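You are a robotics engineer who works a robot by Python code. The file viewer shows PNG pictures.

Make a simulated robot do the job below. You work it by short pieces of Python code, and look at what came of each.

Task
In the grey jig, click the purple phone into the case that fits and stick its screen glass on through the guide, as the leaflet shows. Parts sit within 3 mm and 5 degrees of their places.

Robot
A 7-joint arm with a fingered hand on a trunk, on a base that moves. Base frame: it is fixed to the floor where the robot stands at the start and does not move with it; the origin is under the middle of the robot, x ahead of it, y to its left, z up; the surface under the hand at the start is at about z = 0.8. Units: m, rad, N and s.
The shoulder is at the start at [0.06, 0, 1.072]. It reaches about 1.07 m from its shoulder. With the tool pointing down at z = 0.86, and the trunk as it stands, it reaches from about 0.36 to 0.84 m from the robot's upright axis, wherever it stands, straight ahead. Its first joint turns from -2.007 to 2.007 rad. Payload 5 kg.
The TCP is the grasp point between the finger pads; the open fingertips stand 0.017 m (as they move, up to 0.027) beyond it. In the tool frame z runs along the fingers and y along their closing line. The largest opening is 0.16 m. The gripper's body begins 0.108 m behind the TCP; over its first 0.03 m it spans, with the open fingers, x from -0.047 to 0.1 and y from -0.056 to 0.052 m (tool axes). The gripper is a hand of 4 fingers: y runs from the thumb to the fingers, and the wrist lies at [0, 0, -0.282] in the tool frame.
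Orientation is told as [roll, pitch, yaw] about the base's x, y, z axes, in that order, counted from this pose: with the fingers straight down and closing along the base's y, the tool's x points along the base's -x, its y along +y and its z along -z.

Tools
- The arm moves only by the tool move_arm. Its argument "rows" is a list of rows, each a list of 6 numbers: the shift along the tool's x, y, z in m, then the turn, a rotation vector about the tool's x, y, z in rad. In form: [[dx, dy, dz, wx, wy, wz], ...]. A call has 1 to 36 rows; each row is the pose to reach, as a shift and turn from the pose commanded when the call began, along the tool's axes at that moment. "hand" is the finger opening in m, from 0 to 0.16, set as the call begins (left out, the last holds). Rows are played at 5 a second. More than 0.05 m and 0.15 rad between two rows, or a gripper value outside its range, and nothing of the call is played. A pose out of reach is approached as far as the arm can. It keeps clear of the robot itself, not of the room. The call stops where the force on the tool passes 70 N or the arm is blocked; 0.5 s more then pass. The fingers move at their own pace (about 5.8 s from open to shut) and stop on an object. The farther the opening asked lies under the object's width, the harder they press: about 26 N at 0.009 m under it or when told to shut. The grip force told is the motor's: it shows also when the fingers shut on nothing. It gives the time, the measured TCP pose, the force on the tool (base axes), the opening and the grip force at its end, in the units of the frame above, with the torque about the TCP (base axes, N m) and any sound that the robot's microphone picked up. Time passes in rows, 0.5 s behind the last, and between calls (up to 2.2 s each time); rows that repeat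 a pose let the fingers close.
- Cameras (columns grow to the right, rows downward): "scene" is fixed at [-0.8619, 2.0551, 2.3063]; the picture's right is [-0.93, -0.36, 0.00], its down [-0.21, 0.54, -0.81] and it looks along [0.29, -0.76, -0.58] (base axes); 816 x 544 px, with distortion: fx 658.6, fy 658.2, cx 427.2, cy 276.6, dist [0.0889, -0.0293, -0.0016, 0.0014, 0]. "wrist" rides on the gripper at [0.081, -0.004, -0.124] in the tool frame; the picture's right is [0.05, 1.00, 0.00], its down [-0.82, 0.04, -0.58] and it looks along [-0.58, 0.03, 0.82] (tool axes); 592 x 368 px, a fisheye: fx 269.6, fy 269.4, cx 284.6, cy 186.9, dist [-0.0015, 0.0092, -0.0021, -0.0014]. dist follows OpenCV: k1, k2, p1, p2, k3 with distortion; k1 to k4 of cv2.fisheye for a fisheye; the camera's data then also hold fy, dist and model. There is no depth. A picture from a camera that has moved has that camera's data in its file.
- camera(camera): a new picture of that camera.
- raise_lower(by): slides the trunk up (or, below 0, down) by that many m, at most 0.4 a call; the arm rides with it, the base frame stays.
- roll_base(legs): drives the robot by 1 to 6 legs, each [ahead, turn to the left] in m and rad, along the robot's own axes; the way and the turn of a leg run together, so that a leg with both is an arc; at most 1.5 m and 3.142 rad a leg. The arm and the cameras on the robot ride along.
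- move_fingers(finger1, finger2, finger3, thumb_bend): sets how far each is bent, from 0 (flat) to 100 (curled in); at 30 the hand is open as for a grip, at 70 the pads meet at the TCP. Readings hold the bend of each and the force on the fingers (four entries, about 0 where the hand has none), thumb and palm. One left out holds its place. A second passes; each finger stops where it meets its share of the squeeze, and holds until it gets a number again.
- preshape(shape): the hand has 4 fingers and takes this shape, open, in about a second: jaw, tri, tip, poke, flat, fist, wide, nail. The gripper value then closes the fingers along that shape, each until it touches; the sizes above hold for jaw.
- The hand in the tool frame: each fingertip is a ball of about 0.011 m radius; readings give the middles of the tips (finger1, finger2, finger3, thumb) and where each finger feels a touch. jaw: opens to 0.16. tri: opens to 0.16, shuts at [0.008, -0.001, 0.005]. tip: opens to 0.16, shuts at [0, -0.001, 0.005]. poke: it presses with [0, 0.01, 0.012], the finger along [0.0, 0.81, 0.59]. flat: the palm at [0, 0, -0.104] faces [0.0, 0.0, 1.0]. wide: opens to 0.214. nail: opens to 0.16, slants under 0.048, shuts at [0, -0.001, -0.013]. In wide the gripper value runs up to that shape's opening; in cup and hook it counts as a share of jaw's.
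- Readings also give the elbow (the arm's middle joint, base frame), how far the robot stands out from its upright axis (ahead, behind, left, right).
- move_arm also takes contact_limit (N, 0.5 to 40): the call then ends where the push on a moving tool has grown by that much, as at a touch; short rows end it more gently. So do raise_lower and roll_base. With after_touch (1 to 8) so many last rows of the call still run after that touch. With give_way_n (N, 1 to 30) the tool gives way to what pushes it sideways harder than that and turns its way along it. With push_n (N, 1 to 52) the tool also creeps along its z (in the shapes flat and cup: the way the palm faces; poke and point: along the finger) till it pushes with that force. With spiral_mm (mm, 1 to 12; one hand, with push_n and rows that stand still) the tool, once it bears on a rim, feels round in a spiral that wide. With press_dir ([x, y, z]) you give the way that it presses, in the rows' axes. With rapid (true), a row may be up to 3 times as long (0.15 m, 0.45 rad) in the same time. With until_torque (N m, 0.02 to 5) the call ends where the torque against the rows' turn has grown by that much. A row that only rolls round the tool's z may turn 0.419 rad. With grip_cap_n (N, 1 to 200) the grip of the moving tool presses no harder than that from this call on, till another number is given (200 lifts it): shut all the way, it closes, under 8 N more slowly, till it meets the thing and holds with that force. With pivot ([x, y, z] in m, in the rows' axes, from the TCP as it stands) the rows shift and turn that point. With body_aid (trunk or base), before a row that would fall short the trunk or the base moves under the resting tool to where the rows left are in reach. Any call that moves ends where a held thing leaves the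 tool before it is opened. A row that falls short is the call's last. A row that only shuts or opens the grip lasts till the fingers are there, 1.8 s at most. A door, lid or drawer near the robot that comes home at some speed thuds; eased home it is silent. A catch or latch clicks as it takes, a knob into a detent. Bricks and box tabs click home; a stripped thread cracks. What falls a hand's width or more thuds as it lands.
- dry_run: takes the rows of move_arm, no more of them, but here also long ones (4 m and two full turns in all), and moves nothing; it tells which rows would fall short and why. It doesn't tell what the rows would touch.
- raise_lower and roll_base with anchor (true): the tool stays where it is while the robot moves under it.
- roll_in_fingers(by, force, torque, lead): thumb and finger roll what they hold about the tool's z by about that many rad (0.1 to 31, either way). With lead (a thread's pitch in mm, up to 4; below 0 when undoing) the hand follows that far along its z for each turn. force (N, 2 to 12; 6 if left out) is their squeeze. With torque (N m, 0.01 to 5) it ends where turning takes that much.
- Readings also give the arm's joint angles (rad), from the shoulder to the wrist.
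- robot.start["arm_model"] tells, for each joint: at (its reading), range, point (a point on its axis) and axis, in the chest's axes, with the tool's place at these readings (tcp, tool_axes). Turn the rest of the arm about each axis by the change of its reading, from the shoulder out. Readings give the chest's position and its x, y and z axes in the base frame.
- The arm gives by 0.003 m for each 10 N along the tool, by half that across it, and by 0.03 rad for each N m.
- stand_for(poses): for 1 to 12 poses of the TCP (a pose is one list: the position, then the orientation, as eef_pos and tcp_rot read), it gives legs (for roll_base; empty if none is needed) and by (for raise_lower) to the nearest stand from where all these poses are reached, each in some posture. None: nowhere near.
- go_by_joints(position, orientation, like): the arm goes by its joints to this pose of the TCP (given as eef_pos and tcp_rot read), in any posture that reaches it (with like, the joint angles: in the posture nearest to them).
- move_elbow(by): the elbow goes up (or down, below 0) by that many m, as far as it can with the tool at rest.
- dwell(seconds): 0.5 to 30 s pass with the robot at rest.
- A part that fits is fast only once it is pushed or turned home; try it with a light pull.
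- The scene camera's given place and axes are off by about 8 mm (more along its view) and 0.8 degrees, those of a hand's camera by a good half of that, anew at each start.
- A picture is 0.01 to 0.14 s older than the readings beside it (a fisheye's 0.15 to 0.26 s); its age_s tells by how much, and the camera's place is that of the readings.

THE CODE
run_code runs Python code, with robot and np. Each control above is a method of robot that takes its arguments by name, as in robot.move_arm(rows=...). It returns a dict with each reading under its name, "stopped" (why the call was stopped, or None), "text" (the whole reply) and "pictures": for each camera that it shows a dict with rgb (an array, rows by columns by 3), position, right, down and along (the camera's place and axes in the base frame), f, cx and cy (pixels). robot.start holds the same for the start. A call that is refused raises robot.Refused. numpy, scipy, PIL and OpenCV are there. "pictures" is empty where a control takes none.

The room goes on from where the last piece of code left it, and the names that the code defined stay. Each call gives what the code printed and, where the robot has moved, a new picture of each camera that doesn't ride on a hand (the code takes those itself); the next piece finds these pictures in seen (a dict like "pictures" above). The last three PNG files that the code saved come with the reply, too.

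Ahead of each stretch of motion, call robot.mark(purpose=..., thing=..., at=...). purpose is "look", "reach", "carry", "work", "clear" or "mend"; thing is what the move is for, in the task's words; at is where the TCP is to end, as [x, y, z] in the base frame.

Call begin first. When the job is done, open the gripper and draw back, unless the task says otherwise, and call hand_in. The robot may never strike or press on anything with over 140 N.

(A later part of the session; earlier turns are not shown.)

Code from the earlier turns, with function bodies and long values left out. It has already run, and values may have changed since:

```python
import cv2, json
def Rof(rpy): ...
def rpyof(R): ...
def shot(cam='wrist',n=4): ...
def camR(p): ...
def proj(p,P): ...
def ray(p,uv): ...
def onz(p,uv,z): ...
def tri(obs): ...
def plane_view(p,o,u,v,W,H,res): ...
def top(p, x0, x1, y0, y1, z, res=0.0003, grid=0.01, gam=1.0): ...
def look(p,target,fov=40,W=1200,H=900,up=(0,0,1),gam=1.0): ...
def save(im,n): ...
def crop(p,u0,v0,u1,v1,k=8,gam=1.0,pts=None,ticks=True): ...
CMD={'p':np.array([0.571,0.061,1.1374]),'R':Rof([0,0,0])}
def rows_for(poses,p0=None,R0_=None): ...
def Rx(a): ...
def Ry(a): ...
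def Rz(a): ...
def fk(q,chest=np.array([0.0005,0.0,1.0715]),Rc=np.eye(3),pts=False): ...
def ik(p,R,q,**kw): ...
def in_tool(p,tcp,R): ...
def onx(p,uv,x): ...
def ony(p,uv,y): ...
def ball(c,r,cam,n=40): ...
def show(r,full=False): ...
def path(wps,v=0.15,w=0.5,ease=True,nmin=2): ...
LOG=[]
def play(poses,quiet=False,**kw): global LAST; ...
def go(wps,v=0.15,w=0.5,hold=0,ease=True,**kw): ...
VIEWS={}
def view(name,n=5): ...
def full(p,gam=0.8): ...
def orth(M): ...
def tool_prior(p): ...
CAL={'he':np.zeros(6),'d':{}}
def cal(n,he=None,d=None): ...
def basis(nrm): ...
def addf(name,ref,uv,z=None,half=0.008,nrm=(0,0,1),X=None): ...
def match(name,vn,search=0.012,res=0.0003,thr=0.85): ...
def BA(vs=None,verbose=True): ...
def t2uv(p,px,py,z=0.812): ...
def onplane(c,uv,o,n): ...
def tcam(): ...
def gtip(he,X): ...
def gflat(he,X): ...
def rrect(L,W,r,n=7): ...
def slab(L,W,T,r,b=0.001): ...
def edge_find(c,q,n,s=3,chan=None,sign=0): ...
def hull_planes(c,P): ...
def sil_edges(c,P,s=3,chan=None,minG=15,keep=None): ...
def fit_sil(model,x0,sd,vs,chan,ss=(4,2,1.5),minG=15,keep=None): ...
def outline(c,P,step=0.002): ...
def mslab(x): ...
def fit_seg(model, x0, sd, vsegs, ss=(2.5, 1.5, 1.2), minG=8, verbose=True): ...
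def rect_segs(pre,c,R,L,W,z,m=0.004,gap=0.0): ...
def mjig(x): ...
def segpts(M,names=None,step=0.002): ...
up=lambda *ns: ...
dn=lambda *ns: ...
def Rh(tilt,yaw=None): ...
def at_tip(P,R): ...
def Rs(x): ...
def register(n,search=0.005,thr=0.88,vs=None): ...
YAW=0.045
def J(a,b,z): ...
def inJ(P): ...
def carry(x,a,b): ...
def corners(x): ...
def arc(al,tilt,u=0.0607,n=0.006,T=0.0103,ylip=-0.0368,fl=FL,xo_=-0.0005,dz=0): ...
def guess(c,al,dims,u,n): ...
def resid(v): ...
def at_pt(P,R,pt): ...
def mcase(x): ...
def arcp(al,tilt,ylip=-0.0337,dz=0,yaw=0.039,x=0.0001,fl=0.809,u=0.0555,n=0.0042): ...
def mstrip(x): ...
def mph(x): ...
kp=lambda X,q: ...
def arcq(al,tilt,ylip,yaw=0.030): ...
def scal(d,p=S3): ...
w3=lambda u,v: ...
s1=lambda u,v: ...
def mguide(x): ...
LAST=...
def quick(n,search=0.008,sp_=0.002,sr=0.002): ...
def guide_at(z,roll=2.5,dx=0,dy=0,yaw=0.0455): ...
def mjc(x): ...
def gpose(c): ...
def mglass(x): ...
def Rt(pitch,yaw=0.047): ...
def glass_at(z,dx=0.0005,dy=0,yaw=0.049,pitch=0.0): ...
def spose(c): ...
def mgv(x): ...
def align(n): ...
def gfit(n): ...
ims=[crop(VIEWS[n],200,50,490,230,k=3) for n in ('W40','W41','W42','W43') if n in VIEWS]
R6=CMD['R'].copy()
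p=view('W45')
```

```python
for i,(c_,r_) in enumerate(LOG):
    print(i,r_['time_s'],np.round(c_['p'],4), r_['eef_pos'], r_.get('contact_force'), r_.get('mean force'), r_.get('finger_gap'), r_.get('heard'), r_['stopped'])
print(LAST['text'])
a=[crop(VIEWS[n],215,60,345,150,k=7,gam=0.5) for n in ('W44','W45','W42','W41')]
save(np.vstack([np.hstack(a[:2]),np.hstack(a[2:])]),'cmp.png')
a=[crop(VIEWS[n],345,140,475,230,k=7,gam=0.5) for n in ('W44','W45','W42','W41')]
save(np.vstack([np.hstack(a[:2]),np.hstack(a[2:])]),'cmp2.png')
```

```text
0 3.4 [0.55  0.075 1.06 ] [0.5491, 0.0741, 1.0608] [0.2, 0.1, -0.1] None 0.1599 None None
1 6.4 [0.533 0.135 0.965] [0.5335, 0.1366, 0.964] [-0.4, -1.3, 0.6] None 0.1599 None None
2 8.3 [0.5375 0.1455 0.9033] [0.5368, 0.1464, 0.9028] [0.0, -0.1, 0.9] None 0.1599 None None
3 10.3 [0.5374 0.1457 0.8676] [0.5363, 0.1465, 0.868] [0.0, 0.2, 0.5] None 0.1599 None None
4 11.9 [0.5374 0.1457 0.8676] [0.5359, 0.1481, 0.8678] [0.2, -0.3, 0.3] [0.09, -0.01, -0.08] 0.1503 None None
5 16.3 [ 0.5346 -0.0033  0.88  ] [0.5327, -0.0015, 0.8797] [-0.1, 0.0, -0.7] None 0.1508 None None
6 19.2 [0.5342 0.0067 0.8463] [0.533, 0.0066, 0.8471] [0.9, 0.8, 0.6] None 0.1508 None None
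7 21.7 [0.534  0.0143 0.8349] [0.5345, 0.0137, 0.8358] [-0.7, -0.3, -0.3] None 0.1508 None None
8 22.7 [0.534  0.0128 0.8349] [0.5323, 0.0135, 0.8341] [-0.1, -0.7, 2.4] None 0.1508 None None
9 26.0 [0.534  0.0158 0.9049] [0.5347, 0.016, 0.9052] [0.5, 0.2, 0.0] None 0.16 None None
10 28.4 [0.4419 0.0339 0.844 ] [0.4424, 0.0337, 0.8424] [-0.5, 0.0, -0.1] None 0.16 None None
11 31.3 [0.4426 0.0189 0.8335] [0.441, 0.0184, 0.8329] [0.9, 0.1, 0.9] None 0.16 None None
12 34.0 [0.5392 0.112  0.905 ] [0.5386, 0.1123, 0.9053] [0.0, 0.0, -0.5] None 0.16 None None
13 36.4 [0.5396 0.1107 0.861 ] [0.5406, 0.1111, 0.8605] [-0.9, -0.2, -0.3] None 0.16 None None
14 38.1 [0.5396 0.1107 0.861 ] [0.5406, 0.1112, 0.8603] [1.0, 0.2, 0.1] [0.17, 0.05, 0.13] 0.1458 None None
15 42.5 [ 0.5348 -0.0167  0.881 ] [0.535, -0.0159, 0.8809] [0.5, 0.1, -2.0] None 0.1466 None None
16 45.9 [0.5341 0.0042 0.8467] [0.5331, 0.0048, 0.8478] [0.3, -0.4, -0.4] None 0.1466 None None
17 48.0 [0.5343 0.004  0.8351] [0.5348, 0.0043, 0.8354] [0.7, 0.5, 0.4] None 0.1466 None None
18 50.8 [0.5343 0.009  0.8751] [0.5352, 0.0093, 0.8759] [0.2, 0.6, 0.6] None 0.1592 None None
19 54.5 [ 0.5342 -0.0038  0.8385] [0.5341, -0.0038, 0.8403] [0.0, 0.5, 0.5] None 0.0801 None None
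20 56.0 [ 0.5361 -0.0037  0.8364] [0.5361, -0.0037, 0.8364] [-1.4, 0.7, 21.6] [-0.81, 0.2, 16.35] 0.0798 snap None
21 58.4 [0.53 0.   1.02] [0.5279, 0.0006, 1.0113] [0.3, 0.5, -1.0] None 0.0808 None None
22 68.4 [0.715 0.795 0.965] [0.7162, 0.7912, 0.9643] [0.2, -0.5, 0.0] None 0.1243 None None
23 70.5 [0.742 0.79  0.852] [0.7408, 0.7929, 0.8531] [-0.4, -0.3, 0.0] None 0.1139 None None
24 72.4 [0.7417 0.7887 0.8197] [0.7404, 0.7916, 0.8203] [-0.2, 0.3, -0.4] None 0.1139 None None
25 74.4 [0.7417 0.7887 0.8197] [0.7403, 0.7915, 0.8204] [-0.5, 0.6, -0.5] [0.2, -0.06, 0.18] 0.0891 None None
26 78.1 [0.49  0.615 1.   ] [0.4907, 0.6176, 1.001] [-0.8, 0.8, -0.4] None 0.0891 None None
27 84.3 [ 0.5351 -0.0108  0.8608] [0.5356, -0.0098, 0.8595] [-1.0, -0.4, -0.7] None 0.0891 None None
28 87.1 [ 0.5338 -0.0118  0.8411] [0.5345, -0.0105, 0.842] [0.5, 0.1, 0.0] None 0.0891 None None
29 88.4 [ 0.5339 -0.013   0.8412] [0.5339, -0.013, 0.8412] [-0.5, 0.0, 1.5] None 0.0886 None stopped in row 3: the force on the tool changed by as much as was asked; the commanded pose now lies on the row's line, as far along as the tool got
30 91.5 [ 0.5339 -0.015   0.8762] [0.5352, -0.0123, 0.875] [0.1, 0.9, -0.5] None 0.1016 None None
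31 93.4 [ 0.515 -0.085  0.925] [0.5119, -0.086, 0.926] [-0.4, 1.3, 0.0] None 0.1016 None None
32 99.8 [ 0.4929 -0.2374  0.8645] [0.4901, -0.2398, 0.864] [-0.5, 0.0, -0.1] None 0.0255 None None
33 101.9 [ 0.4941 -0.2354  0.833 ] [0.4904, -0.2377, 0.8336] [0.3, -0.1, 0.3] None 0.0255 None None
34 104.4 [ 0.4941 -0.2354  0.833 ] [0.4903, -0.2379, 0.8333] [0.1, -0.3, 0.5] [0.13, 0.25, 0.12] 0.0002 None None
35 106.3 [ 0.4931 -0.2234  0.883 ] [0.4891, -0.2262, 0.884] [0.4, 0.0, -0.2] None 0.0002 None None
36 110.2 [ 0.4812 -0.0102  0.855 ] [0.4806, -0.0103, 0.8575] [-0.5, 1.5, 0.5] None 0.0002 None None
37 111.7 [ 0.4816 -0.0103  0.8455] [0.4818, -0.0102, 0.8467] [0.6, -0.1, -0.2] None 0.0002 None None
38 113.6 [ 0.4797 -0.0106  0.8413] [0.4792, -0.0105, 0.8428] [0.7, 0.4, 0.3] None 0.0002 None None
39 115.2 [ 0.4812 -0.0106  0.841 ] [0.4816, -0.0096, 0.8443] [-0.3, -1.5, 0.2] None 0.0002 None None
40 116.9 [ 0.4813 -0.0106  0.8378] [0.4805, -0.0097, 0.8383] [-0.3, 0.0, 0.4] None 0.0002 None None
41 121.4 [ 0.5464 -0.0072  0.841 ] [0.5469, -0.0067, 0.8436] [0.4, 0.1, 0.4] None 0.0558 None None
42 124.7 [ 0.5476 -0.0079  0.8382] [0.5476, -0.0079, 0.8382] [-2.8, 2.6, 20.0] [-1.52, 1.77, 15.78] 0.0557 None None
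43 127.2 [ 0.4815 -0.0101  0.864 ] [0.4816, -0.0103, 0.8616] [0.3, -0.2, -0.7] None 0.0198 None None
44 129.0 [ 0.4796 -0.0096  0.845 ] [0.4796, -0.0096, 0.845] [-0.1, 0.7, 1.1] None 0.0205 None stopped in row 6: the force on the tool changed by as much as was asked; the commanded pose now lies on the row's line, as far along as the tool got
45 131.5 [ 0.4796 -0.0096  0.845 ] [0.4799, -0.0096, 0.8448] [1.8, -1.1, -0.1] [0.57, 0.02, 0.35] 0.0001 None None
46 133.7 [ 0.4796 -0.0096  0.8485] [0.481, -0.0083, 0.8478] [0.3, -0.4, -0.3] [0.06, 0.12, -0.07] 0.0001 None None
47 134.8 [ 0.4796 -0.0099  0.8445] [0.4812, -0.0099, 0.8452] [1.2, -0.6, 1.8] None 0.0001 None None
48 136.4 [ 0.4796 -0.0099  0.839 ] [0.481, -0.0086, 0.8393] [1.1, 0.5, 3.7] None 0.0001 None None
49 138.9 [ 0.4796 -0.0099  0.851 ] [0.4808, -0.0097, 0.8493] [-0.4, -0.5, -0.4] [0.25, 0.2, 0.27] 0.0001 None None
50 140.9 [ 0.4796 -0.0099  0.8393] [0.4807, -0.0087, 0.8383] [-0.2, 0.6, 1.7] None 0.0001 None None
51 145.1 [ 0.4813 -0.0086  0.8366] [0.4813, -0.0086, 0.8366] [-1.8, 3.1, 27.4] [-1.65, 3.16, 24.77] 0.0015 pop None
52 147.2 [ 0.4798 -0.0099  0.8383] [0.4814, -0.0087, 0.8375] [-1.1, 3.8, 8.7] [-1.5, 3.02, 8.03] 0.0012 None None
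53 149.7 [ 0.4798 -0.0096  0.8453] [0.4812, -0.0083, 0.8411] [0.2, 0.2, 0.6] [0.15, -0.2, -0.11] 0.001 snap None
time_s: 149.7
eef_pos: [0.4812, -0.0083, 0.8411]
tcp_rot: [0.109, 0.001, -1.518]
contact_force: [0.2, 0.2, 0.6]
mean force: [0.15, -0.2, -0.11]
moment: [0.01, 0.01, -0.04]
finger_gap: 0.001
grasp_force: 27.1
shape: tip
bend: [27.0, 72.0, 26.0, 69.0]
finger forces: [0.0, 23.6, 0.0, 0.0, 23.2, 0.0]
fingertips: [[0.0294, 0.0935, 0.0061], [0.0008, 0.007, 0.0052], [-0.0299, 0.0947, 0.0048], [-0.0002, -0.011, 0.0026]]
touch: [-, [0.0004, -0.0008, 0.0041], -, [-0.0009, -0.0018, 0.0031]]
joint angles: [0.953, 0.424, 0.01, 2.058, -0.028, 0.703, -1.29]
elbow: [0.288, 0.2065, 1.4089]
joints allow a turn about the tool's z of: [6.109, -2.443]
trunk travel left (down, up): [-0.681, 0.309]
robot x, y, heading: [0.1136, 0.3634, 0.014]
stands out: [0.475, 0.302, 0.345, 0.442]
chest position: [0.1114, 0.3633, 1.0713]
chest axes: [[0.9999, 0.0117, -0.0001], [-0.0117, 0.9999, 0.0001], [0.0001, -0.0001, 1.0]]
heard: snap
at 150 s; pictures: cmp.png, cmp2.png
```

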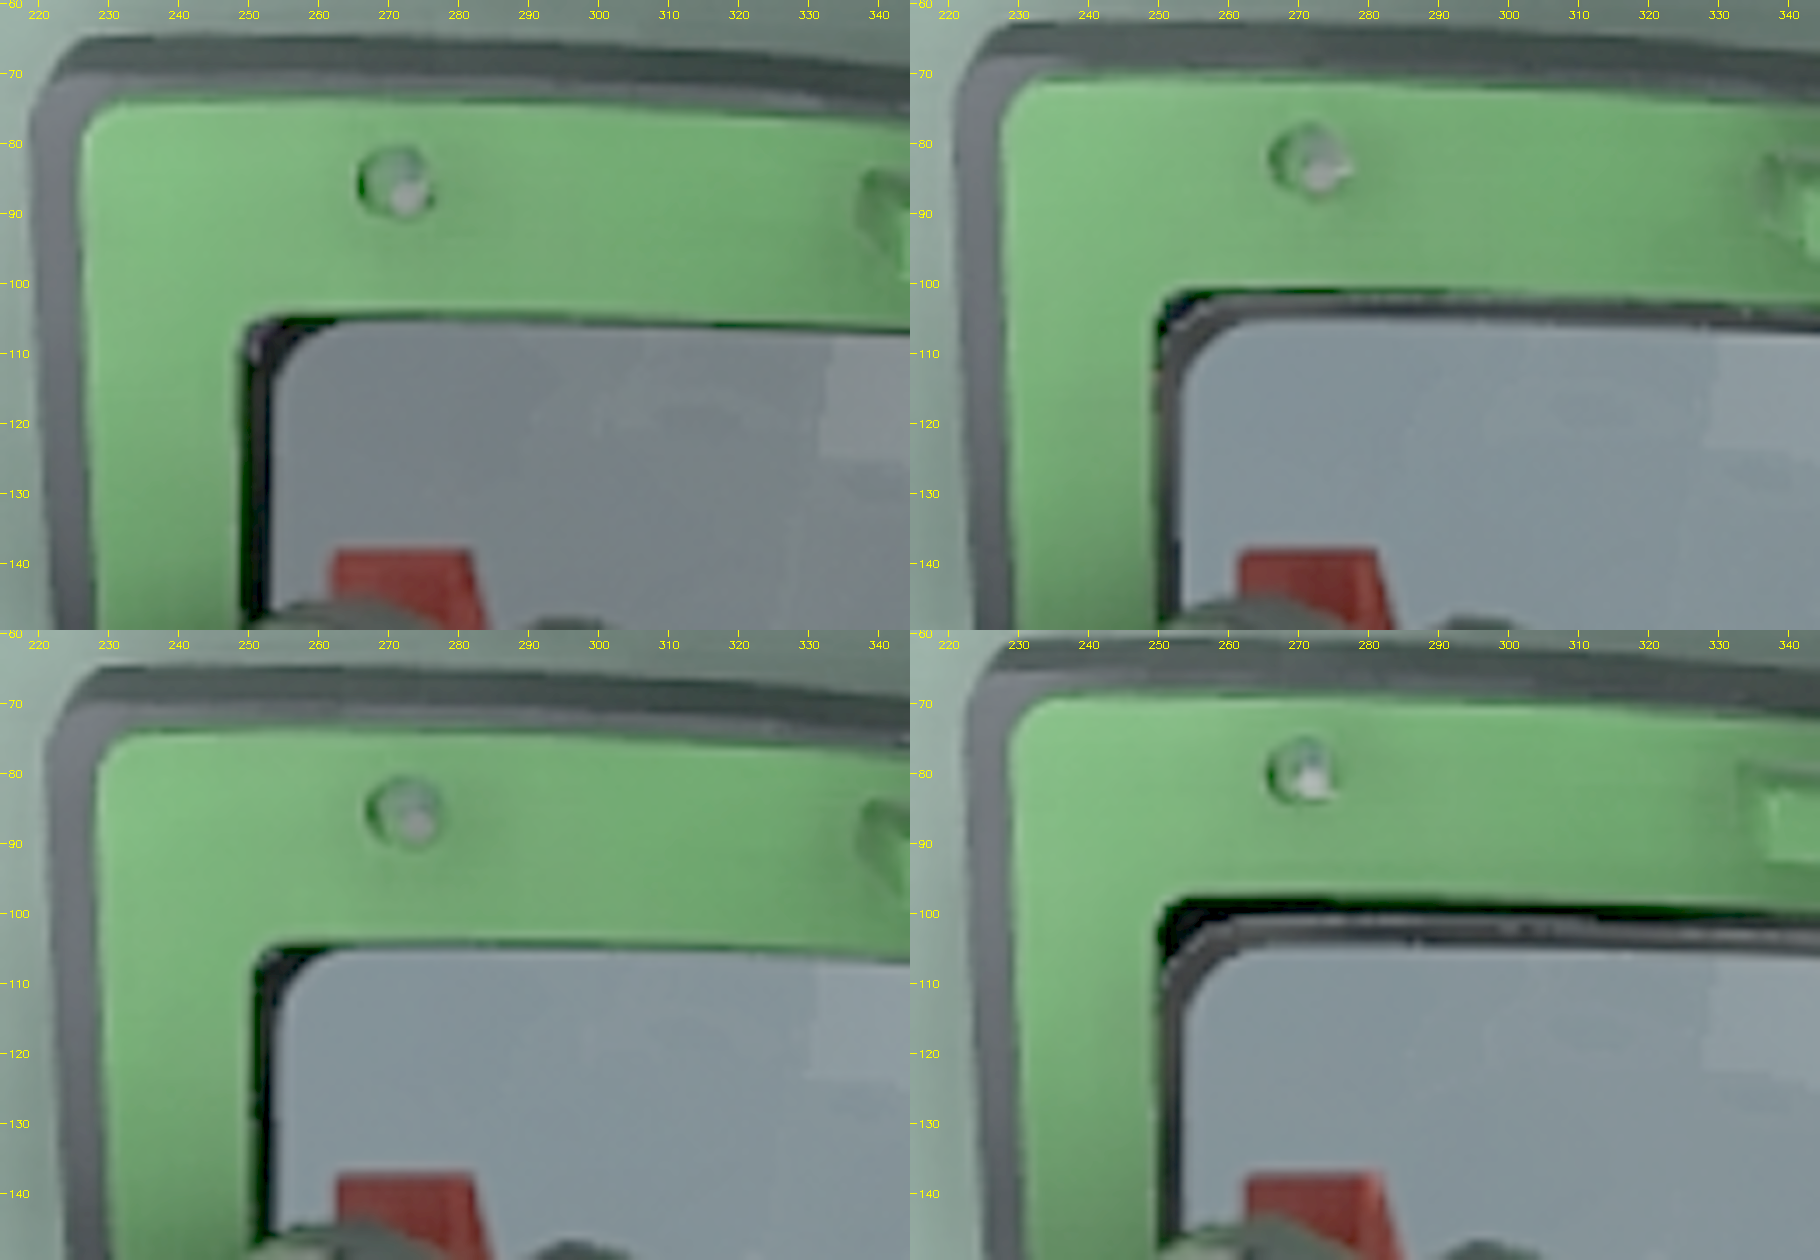

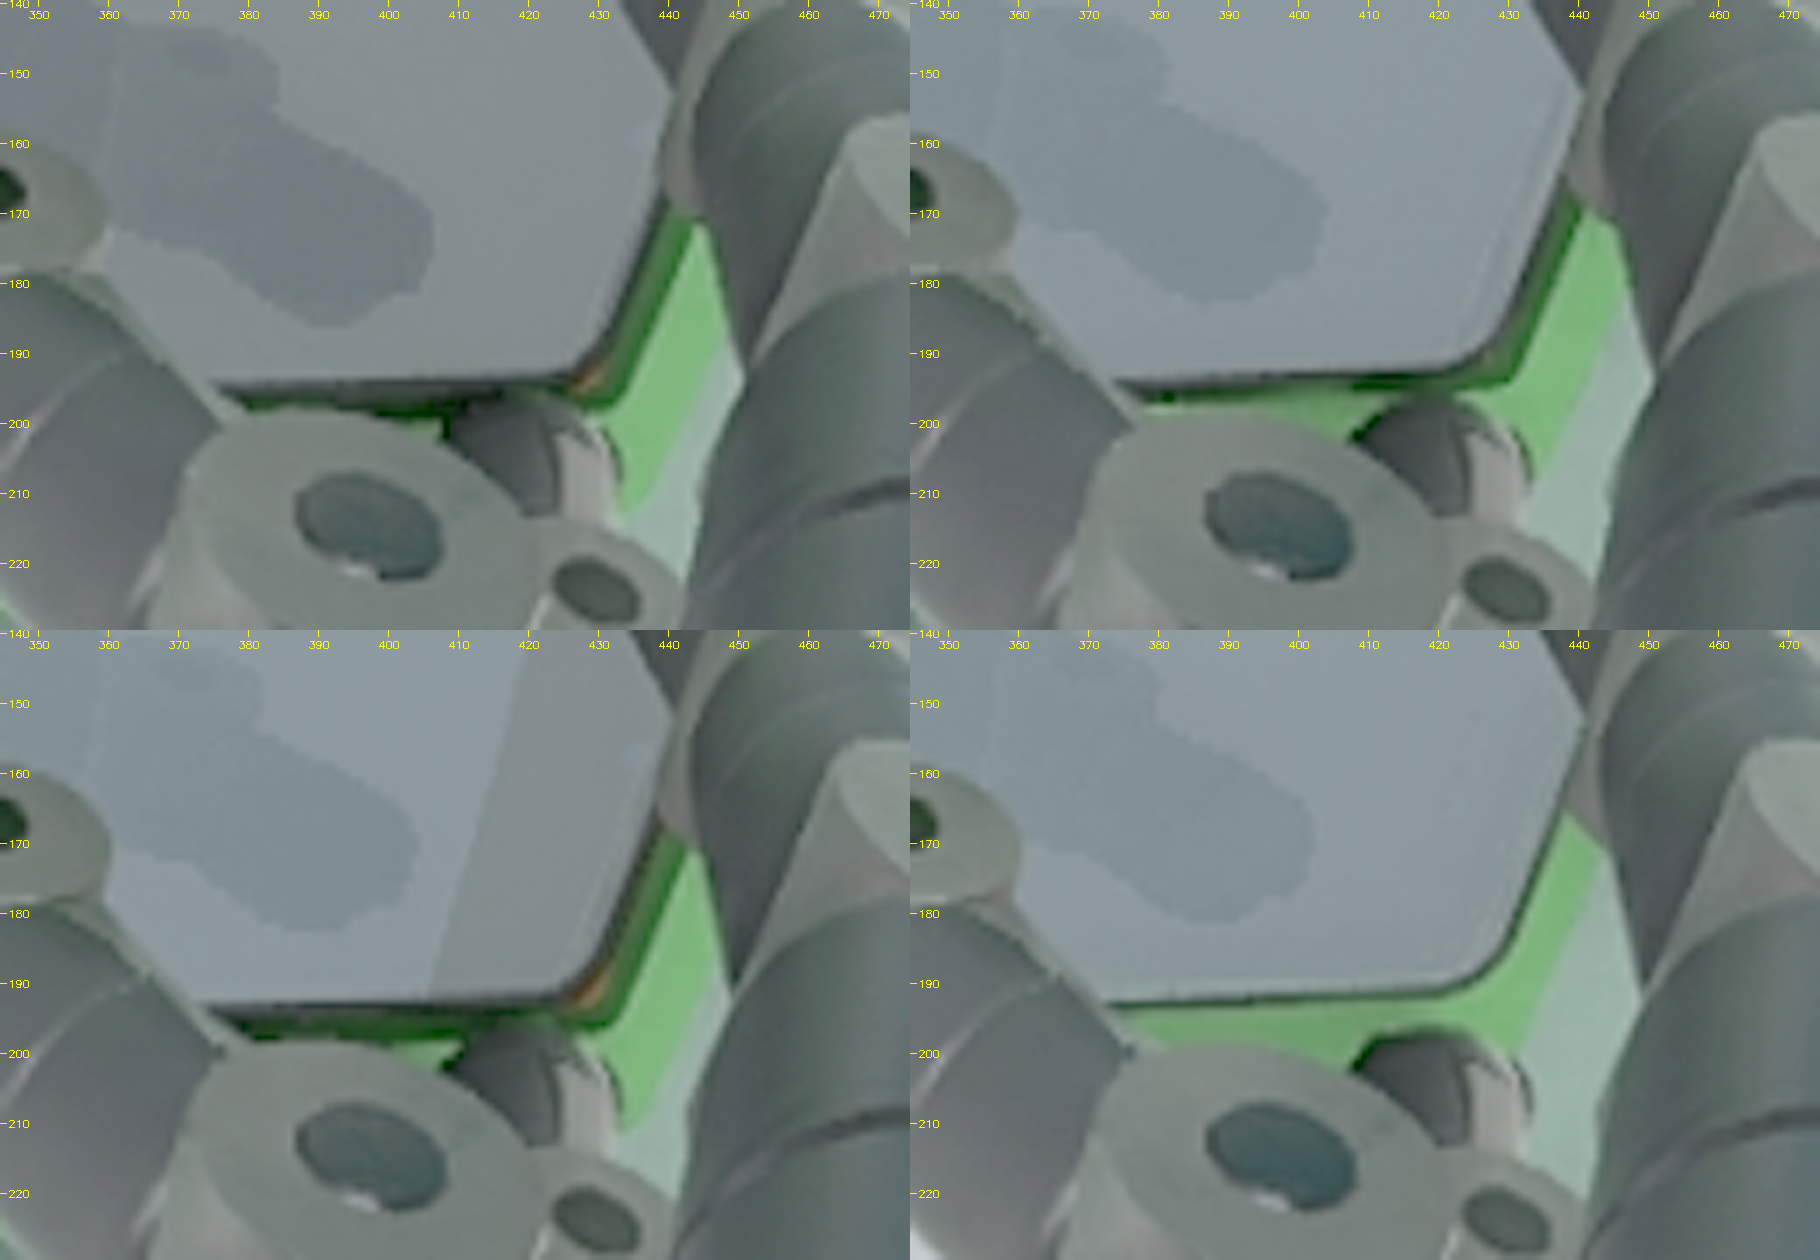

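```python
names=[n for n in VIEWS]
print(names)
th=[]
for n in names:
    im=VIEWS[n]['rgb']
    im=cv2.resize(im,(296,184),interpolation=cv2.INTER_AREA).copy(); cv2.putText(im,n,(4,16),0,0.6,(255,255,0),2); th.append(im)
while len(th)%6: th.append(np.zeros_like(th[0]))
save(np.vstack([np.hstack(th[i:i+6]) for i in range(0,len(th),6)]),'all.png')
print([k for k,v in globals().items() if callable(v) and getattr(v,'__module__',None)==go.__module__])
```

```text
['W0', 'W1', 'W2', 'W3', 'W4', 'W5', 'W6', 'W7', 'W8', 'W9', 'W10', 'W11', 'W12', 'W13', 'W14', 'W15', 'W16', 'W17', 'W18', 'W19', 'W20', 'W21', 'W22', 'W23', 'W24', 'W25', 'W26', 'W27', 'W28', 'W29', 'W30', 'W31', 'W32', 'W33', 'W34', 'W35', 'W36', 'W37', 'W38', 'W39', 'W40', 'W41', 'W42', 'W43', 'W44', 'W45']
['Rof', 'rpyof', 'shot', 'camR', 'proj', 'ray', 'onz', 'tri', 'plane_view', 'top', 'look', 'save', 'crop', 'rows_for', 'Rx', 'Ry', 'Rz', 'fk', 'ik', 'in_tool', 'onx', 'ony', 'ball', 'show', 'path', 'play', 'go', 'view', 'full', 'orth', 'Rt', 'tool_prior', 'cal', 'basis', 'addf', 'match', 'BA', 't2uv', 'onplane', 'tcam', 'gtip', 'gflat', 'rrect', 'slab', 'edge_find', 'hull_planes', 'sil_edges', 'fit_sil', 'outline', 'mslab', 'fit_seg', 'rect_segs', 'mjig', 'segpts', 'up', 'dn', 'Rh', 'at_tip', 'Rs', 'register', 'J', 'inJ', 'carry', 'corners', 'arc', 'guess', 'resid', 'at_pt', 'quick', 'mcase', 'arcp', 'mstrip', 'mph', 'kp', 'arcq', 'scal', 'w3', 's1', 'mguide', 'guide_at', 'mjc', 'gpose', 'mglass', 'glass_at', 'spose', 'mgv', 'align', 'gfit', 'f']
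at 150 s; pictures: all.png
```

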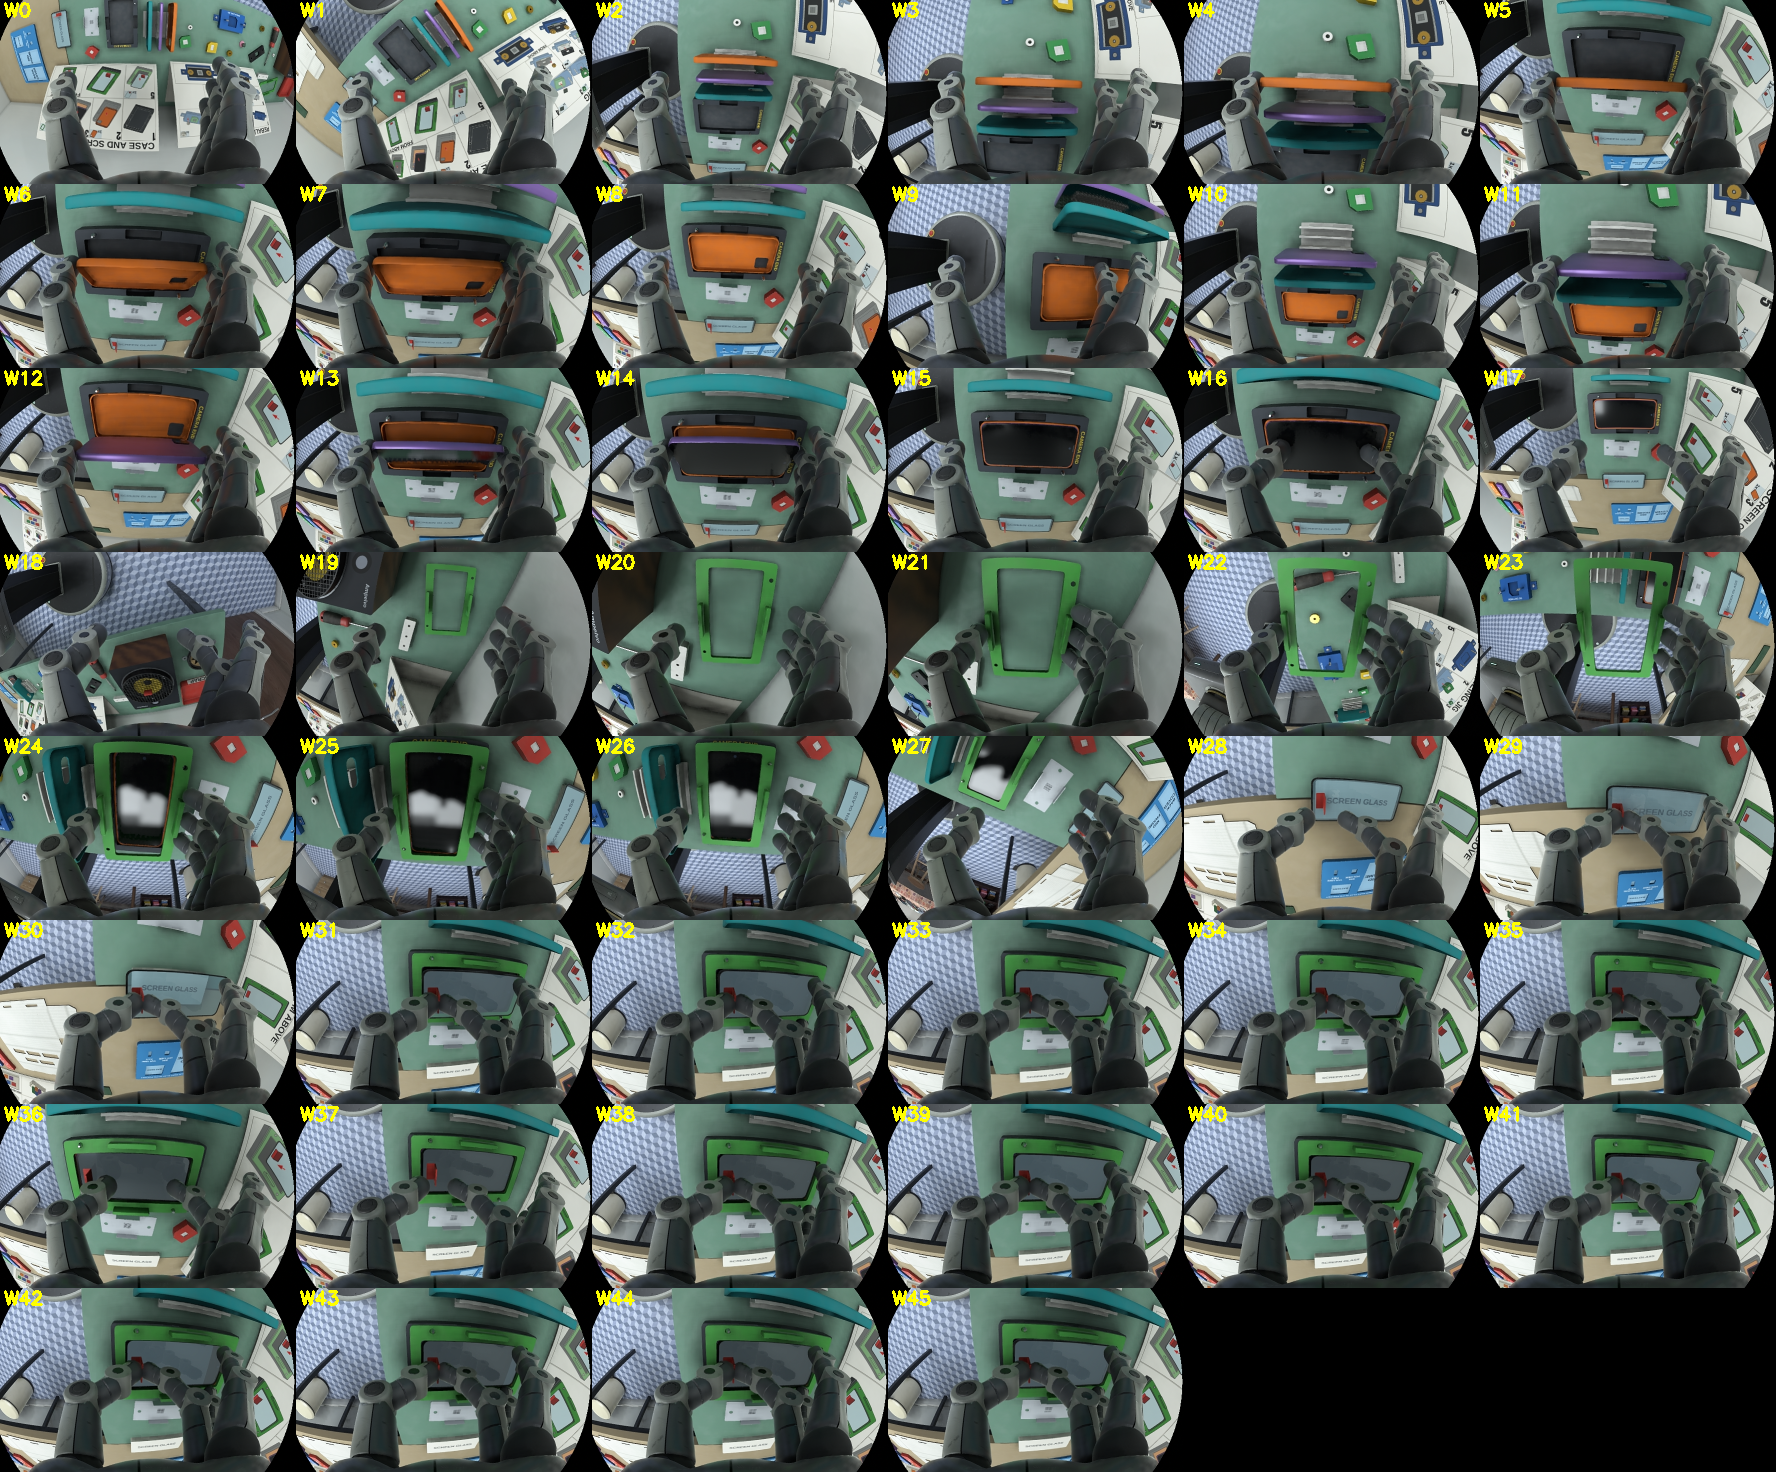

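```python
a=crop(VIEWS['W0'],70,120,330,310,k=6,ticks=False)[::-1,::-1]
save(a.copy(),'l0.png')
a=crop(VIEWS['W1'],160,130,440,368,k=6,ticks=False)[::-1,::-1]
save(a.copy(),'l1.png')
a=crop(VIEWS['W17'],380,20,592,320,k=6,ticks=False)
save(np.rot90(a,1).copy(),'l2.png')
```

```text
at 150 s; pictures: l0.png, l1.png, l2.png
```

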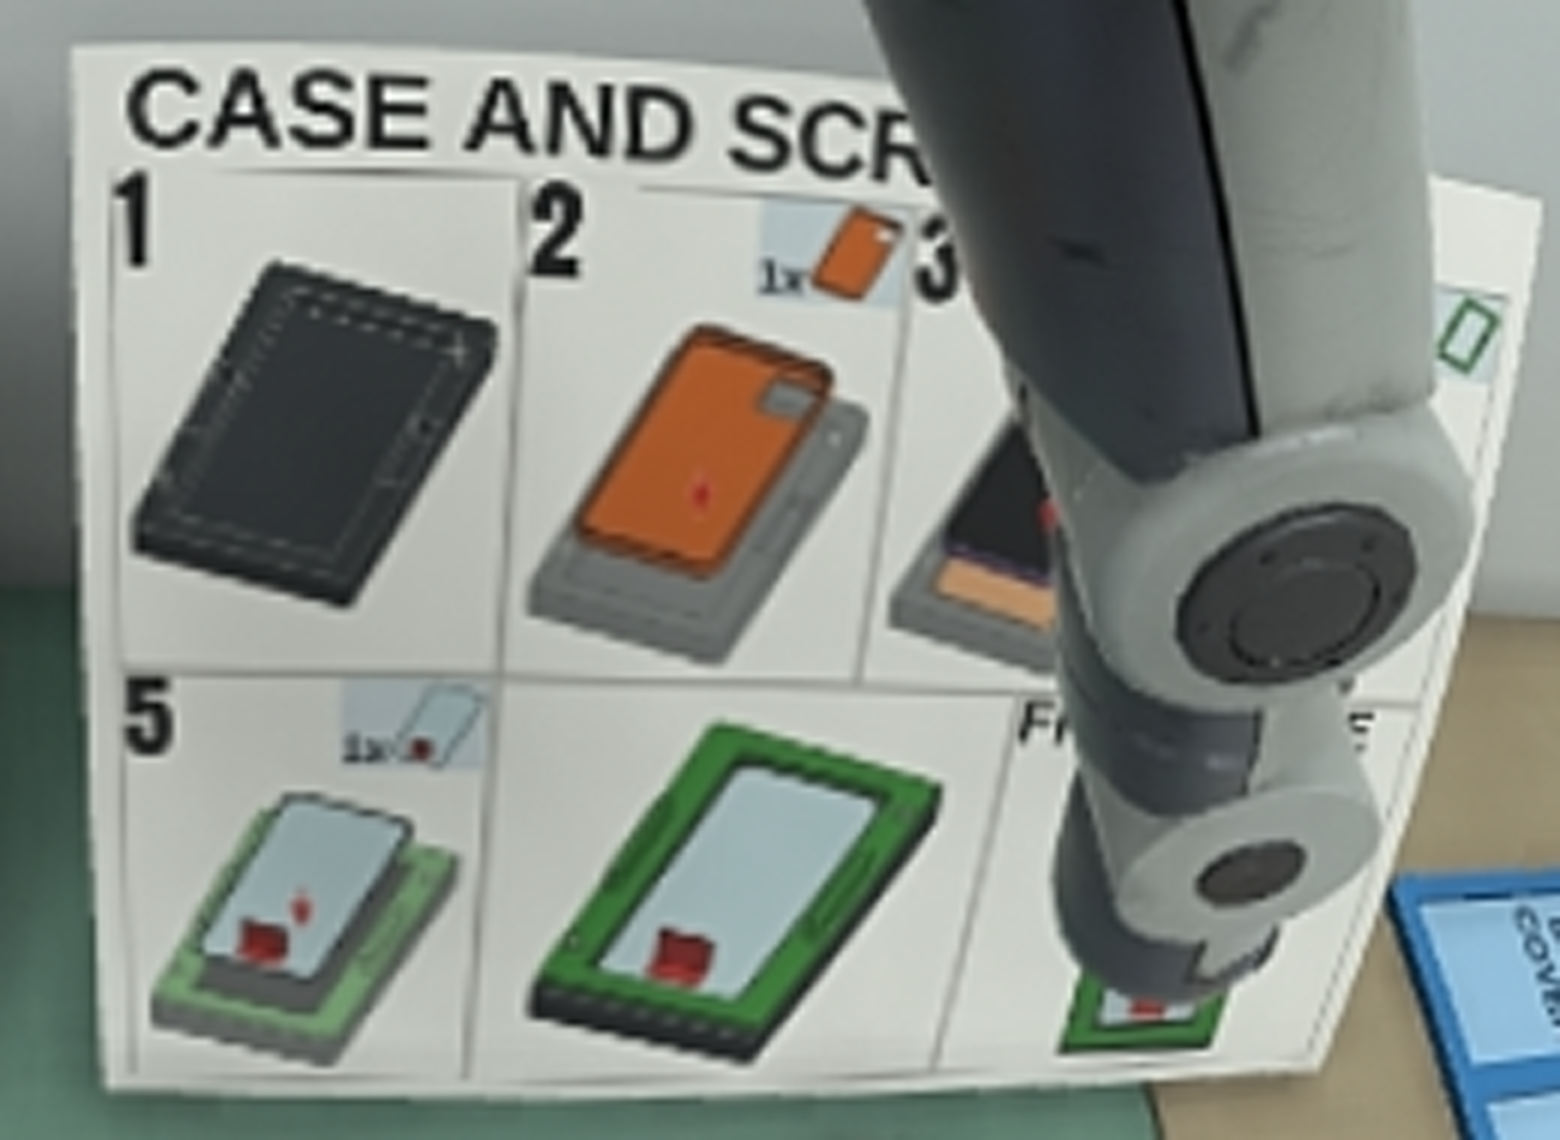

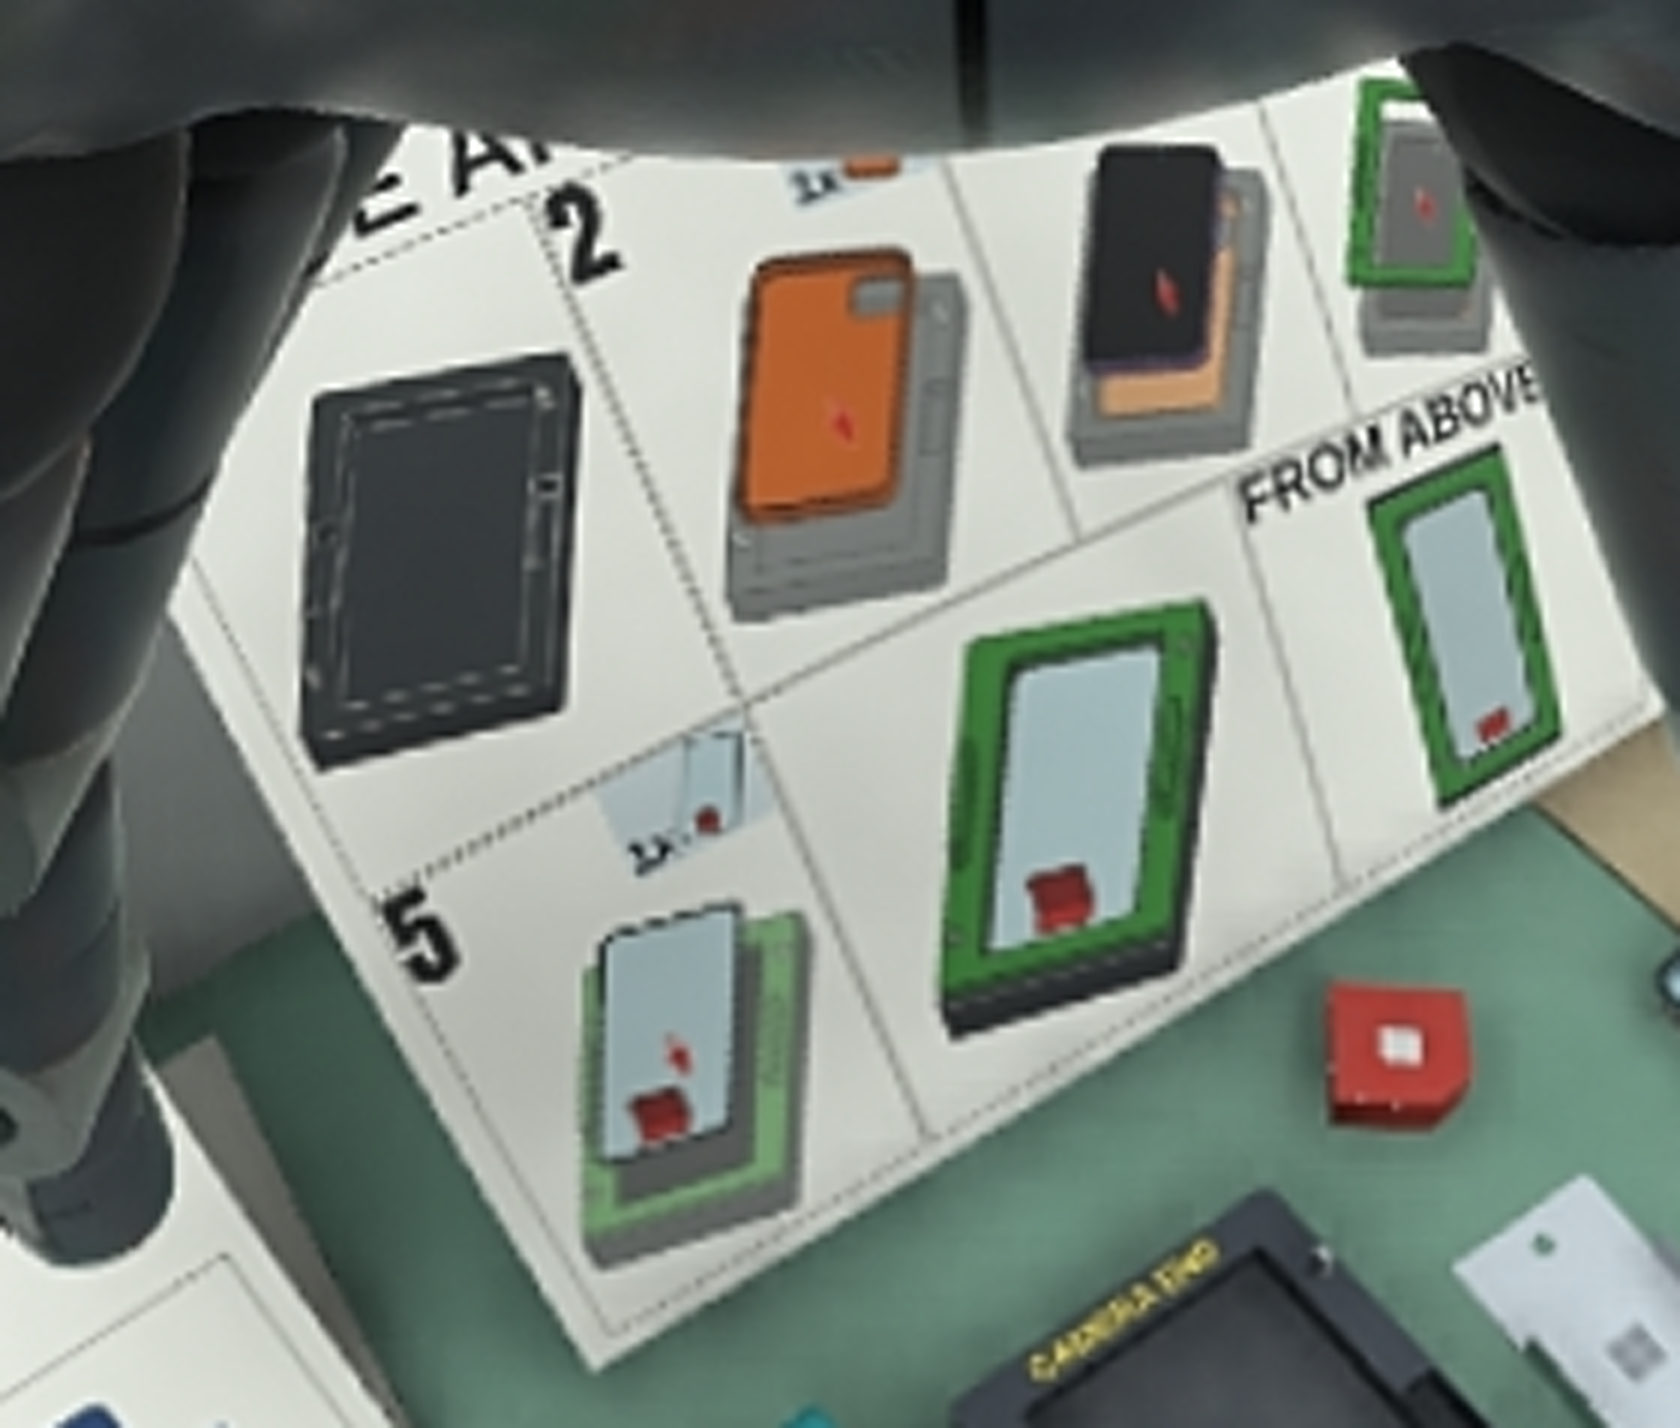

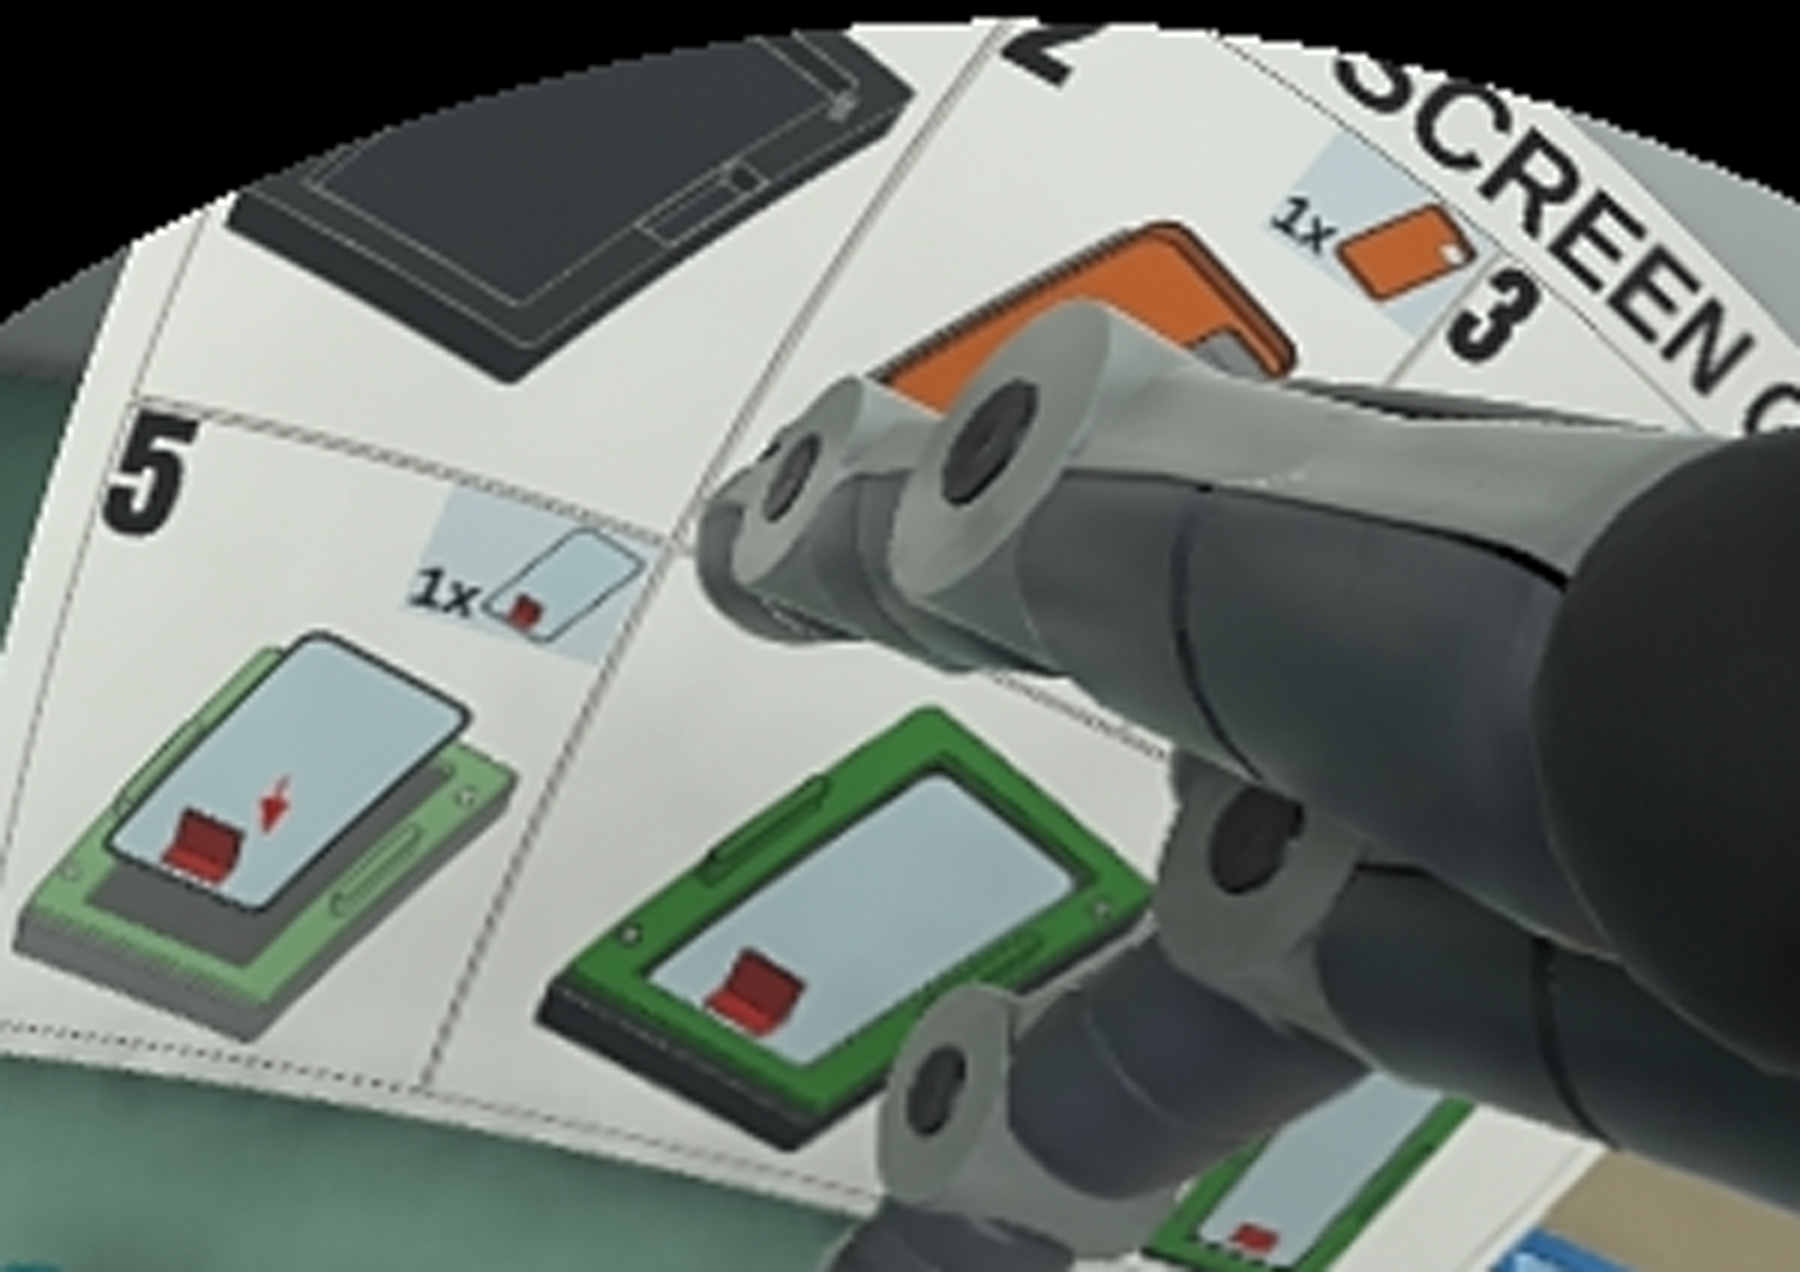

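```python
print(CAL['d'].keys())
F=[]
for i in range(12):
    r=robot.camera(camera='wrist'); F.append(list(r.get('contact_force',[np.nan]*3))+list(r.get('moment',[np.nan]*3)))
print(np.array(F)); print(r['text'])
```

```text
dict_keys(['W0', 'W1', 'W2', 'W3', 'W4', 'W5', 'W6', 'W7', 'W8', 'W9', 'W10', 'W11', 'W12', 'W13', 'W14', 'W15', 'W17', 'W23', 'W24', 'W25', 'W26', 'W28', 'W27', 'W29', 'W30', 'W31', 'W32', 'W33', 'W34', 'W35', 'W37', 'W38', 'W39', 'W40', 'W41', 'W42', 'W43'])
[[nan nan nan nan nan nan]
 [nan nan nan nan nan nan]
 [nan nan nan nan nan nan]
 [nan nan nan nan nan nan]
 [nan nan nan nan nan nan]
 [nan nan nan nan nan nan]
 [nan nan nan nan nan nan]
 [nan nan nan nan nan nan]
 [nan nan nan nan nan nan]
 [nan nan nan nan nan nan]
 [nan nan nan nan nan nan]
 [nan nan nan nan nan nan]]
taken
at 150 s; pictures: none, as the robot has not moved
```

```python
for n in ('W44','W45'): quick(n)
def jtop(n,z,res=0.0002,gam=0.55,L=0.1,Wd=0.06):
    c=cal(n); o=J(L,Wd,z); ux=Rz(YAW)@[0,-1,0]; vx=Rz(YAW)@[-1,0,0]
    im=plane_view(c,o,ux,vx,int(2*Wd/res),int(2*L/res),res); im=(255*(im/255.)**gam).astype(np.uint8)
    for a in np.arange(-0.09,0.091,0.01):
        for b in np.arange(-0.05,0.051,0.01):
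            cv2.circle(im,(int(round((Wd-b)/res)),int(round((L-a)/res))),1,(255,255,0) if abs(b)>1e-6 else (255,0,0),-1)
    cv2.putText(im,n,(4,16),0,0.6,(255,255,0),2)
    return im
save(np.hstack([jtop('W15',0.818),jtop('W17',0.818),jtop('W26',0.818)]),'t1.png')
save(np.hstack([jtop('W37',0.8185),jtop('W40',0.8185),jtop('W44',0.8185)]),'t2.png')
for n in ('W35','W37','W40','W42','W43','W44','W45'):
    x=gfit(n); print(n,np.round(inJ(x[:3])*1e3,2),np.round(x[3:6],4))
```

```text
W44 ['st2', 'stc', 'stB', 'stD', 'L6'] d [ 0.8 -1.3 -0.7 -1.1  1.6  0.1] cost 4.7 tcp-cmd [ 2.1  0.3 -2.3] [ 2.4 -5.6  6.1]
W45 ['st2', 'stB', 'stD', 'L6'] d [ 0.7 -1.3 -0.6 -0.3  0.6 -0.5] cost 2.4 tcp-cmd [ 1.7 -0.4 -4.9] [ 0.7 -4.   5.5]
[ 0.5349 -0.0073  0.8226  0.0029  0.0035  0.0488  0.1657  0.102   0.143   0.0687] sd [0.03 0.05 0.11 1.84 1.82 0.6  0.01 0.01 0.01 0.01]
W35 [  0.54   0.38 822.55] [0.0029 0.0035 0.0488]
[ 0.5341 -0.0079  0.8223  0.0025 -0.0001  0.0522  0.1657  0.102   0.143   0.0687] sd [0.04 0.05 0.13 1.99 2.   0.65 0.01 0.01 0.01 0.01]
W37 [ -0.27  -0.1  822.3 ] [ 0.0025 -0.0001  0.0522]
[ 0.5345 -0.0074  0.8232  0.0022  0.0015  0.0509  0.1657  0.102   0.143   0.0687] sd [0.03 0.05 0.11 1.68 1.61 0.59 0.01 0.01 0.01 0.01]
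W40 [  0.12   0.32 823.15] [0.0022 0.0015 0.0509]
[ 0.5348 -0.0079  0.8225  0.0016  0.0051  0.0521  0.1657  0.102   0.143   0.0687] sd [0.03 0.05 0.11 1.83 1.8  0.63 0.01 0.01 0.01 0.01]
W42 [  0.37  -0.19 822.53] [0.0016 0.0051 0.0521]
[ 0.5347 -0.008   0.8226  0.0027  0.0044  0.0522  0.1657  0.102   0.143   0.0687] sd [0.03 0.05 0.11 1.84 1.8  0.62 0.01 0.01 0.01 0.01]
W43 [  0.24  -0.24 822.59] [0.0027 0.0044 0.0522]
[ 0.5346 -0.0079  0.8227  0.0034  0.0038  0.0521  0.1657  0.102   0.143   0.0687] sd [0.03 0.05 0.11 1.85 1.79 0.61 0.01 0.01 0.01 0.01]
W44 [  0.15  -0.14 822.71] [0.0034 0.0038 0.0521]
[ 0.5344 -0.0079  0.8228  0.0075  0.0105  0.0472  0.1657  0.102   0.143   0.0687] sd [0.03 0.05 0.11 1.8  1.78 0.64 0.01 0.01 0.01 0.01]
W45 [  0.03  -0.1  822.8 ] [0.0075 0.0105 0.0472]
at 150 s; pictures: t1.png, t2.png
```

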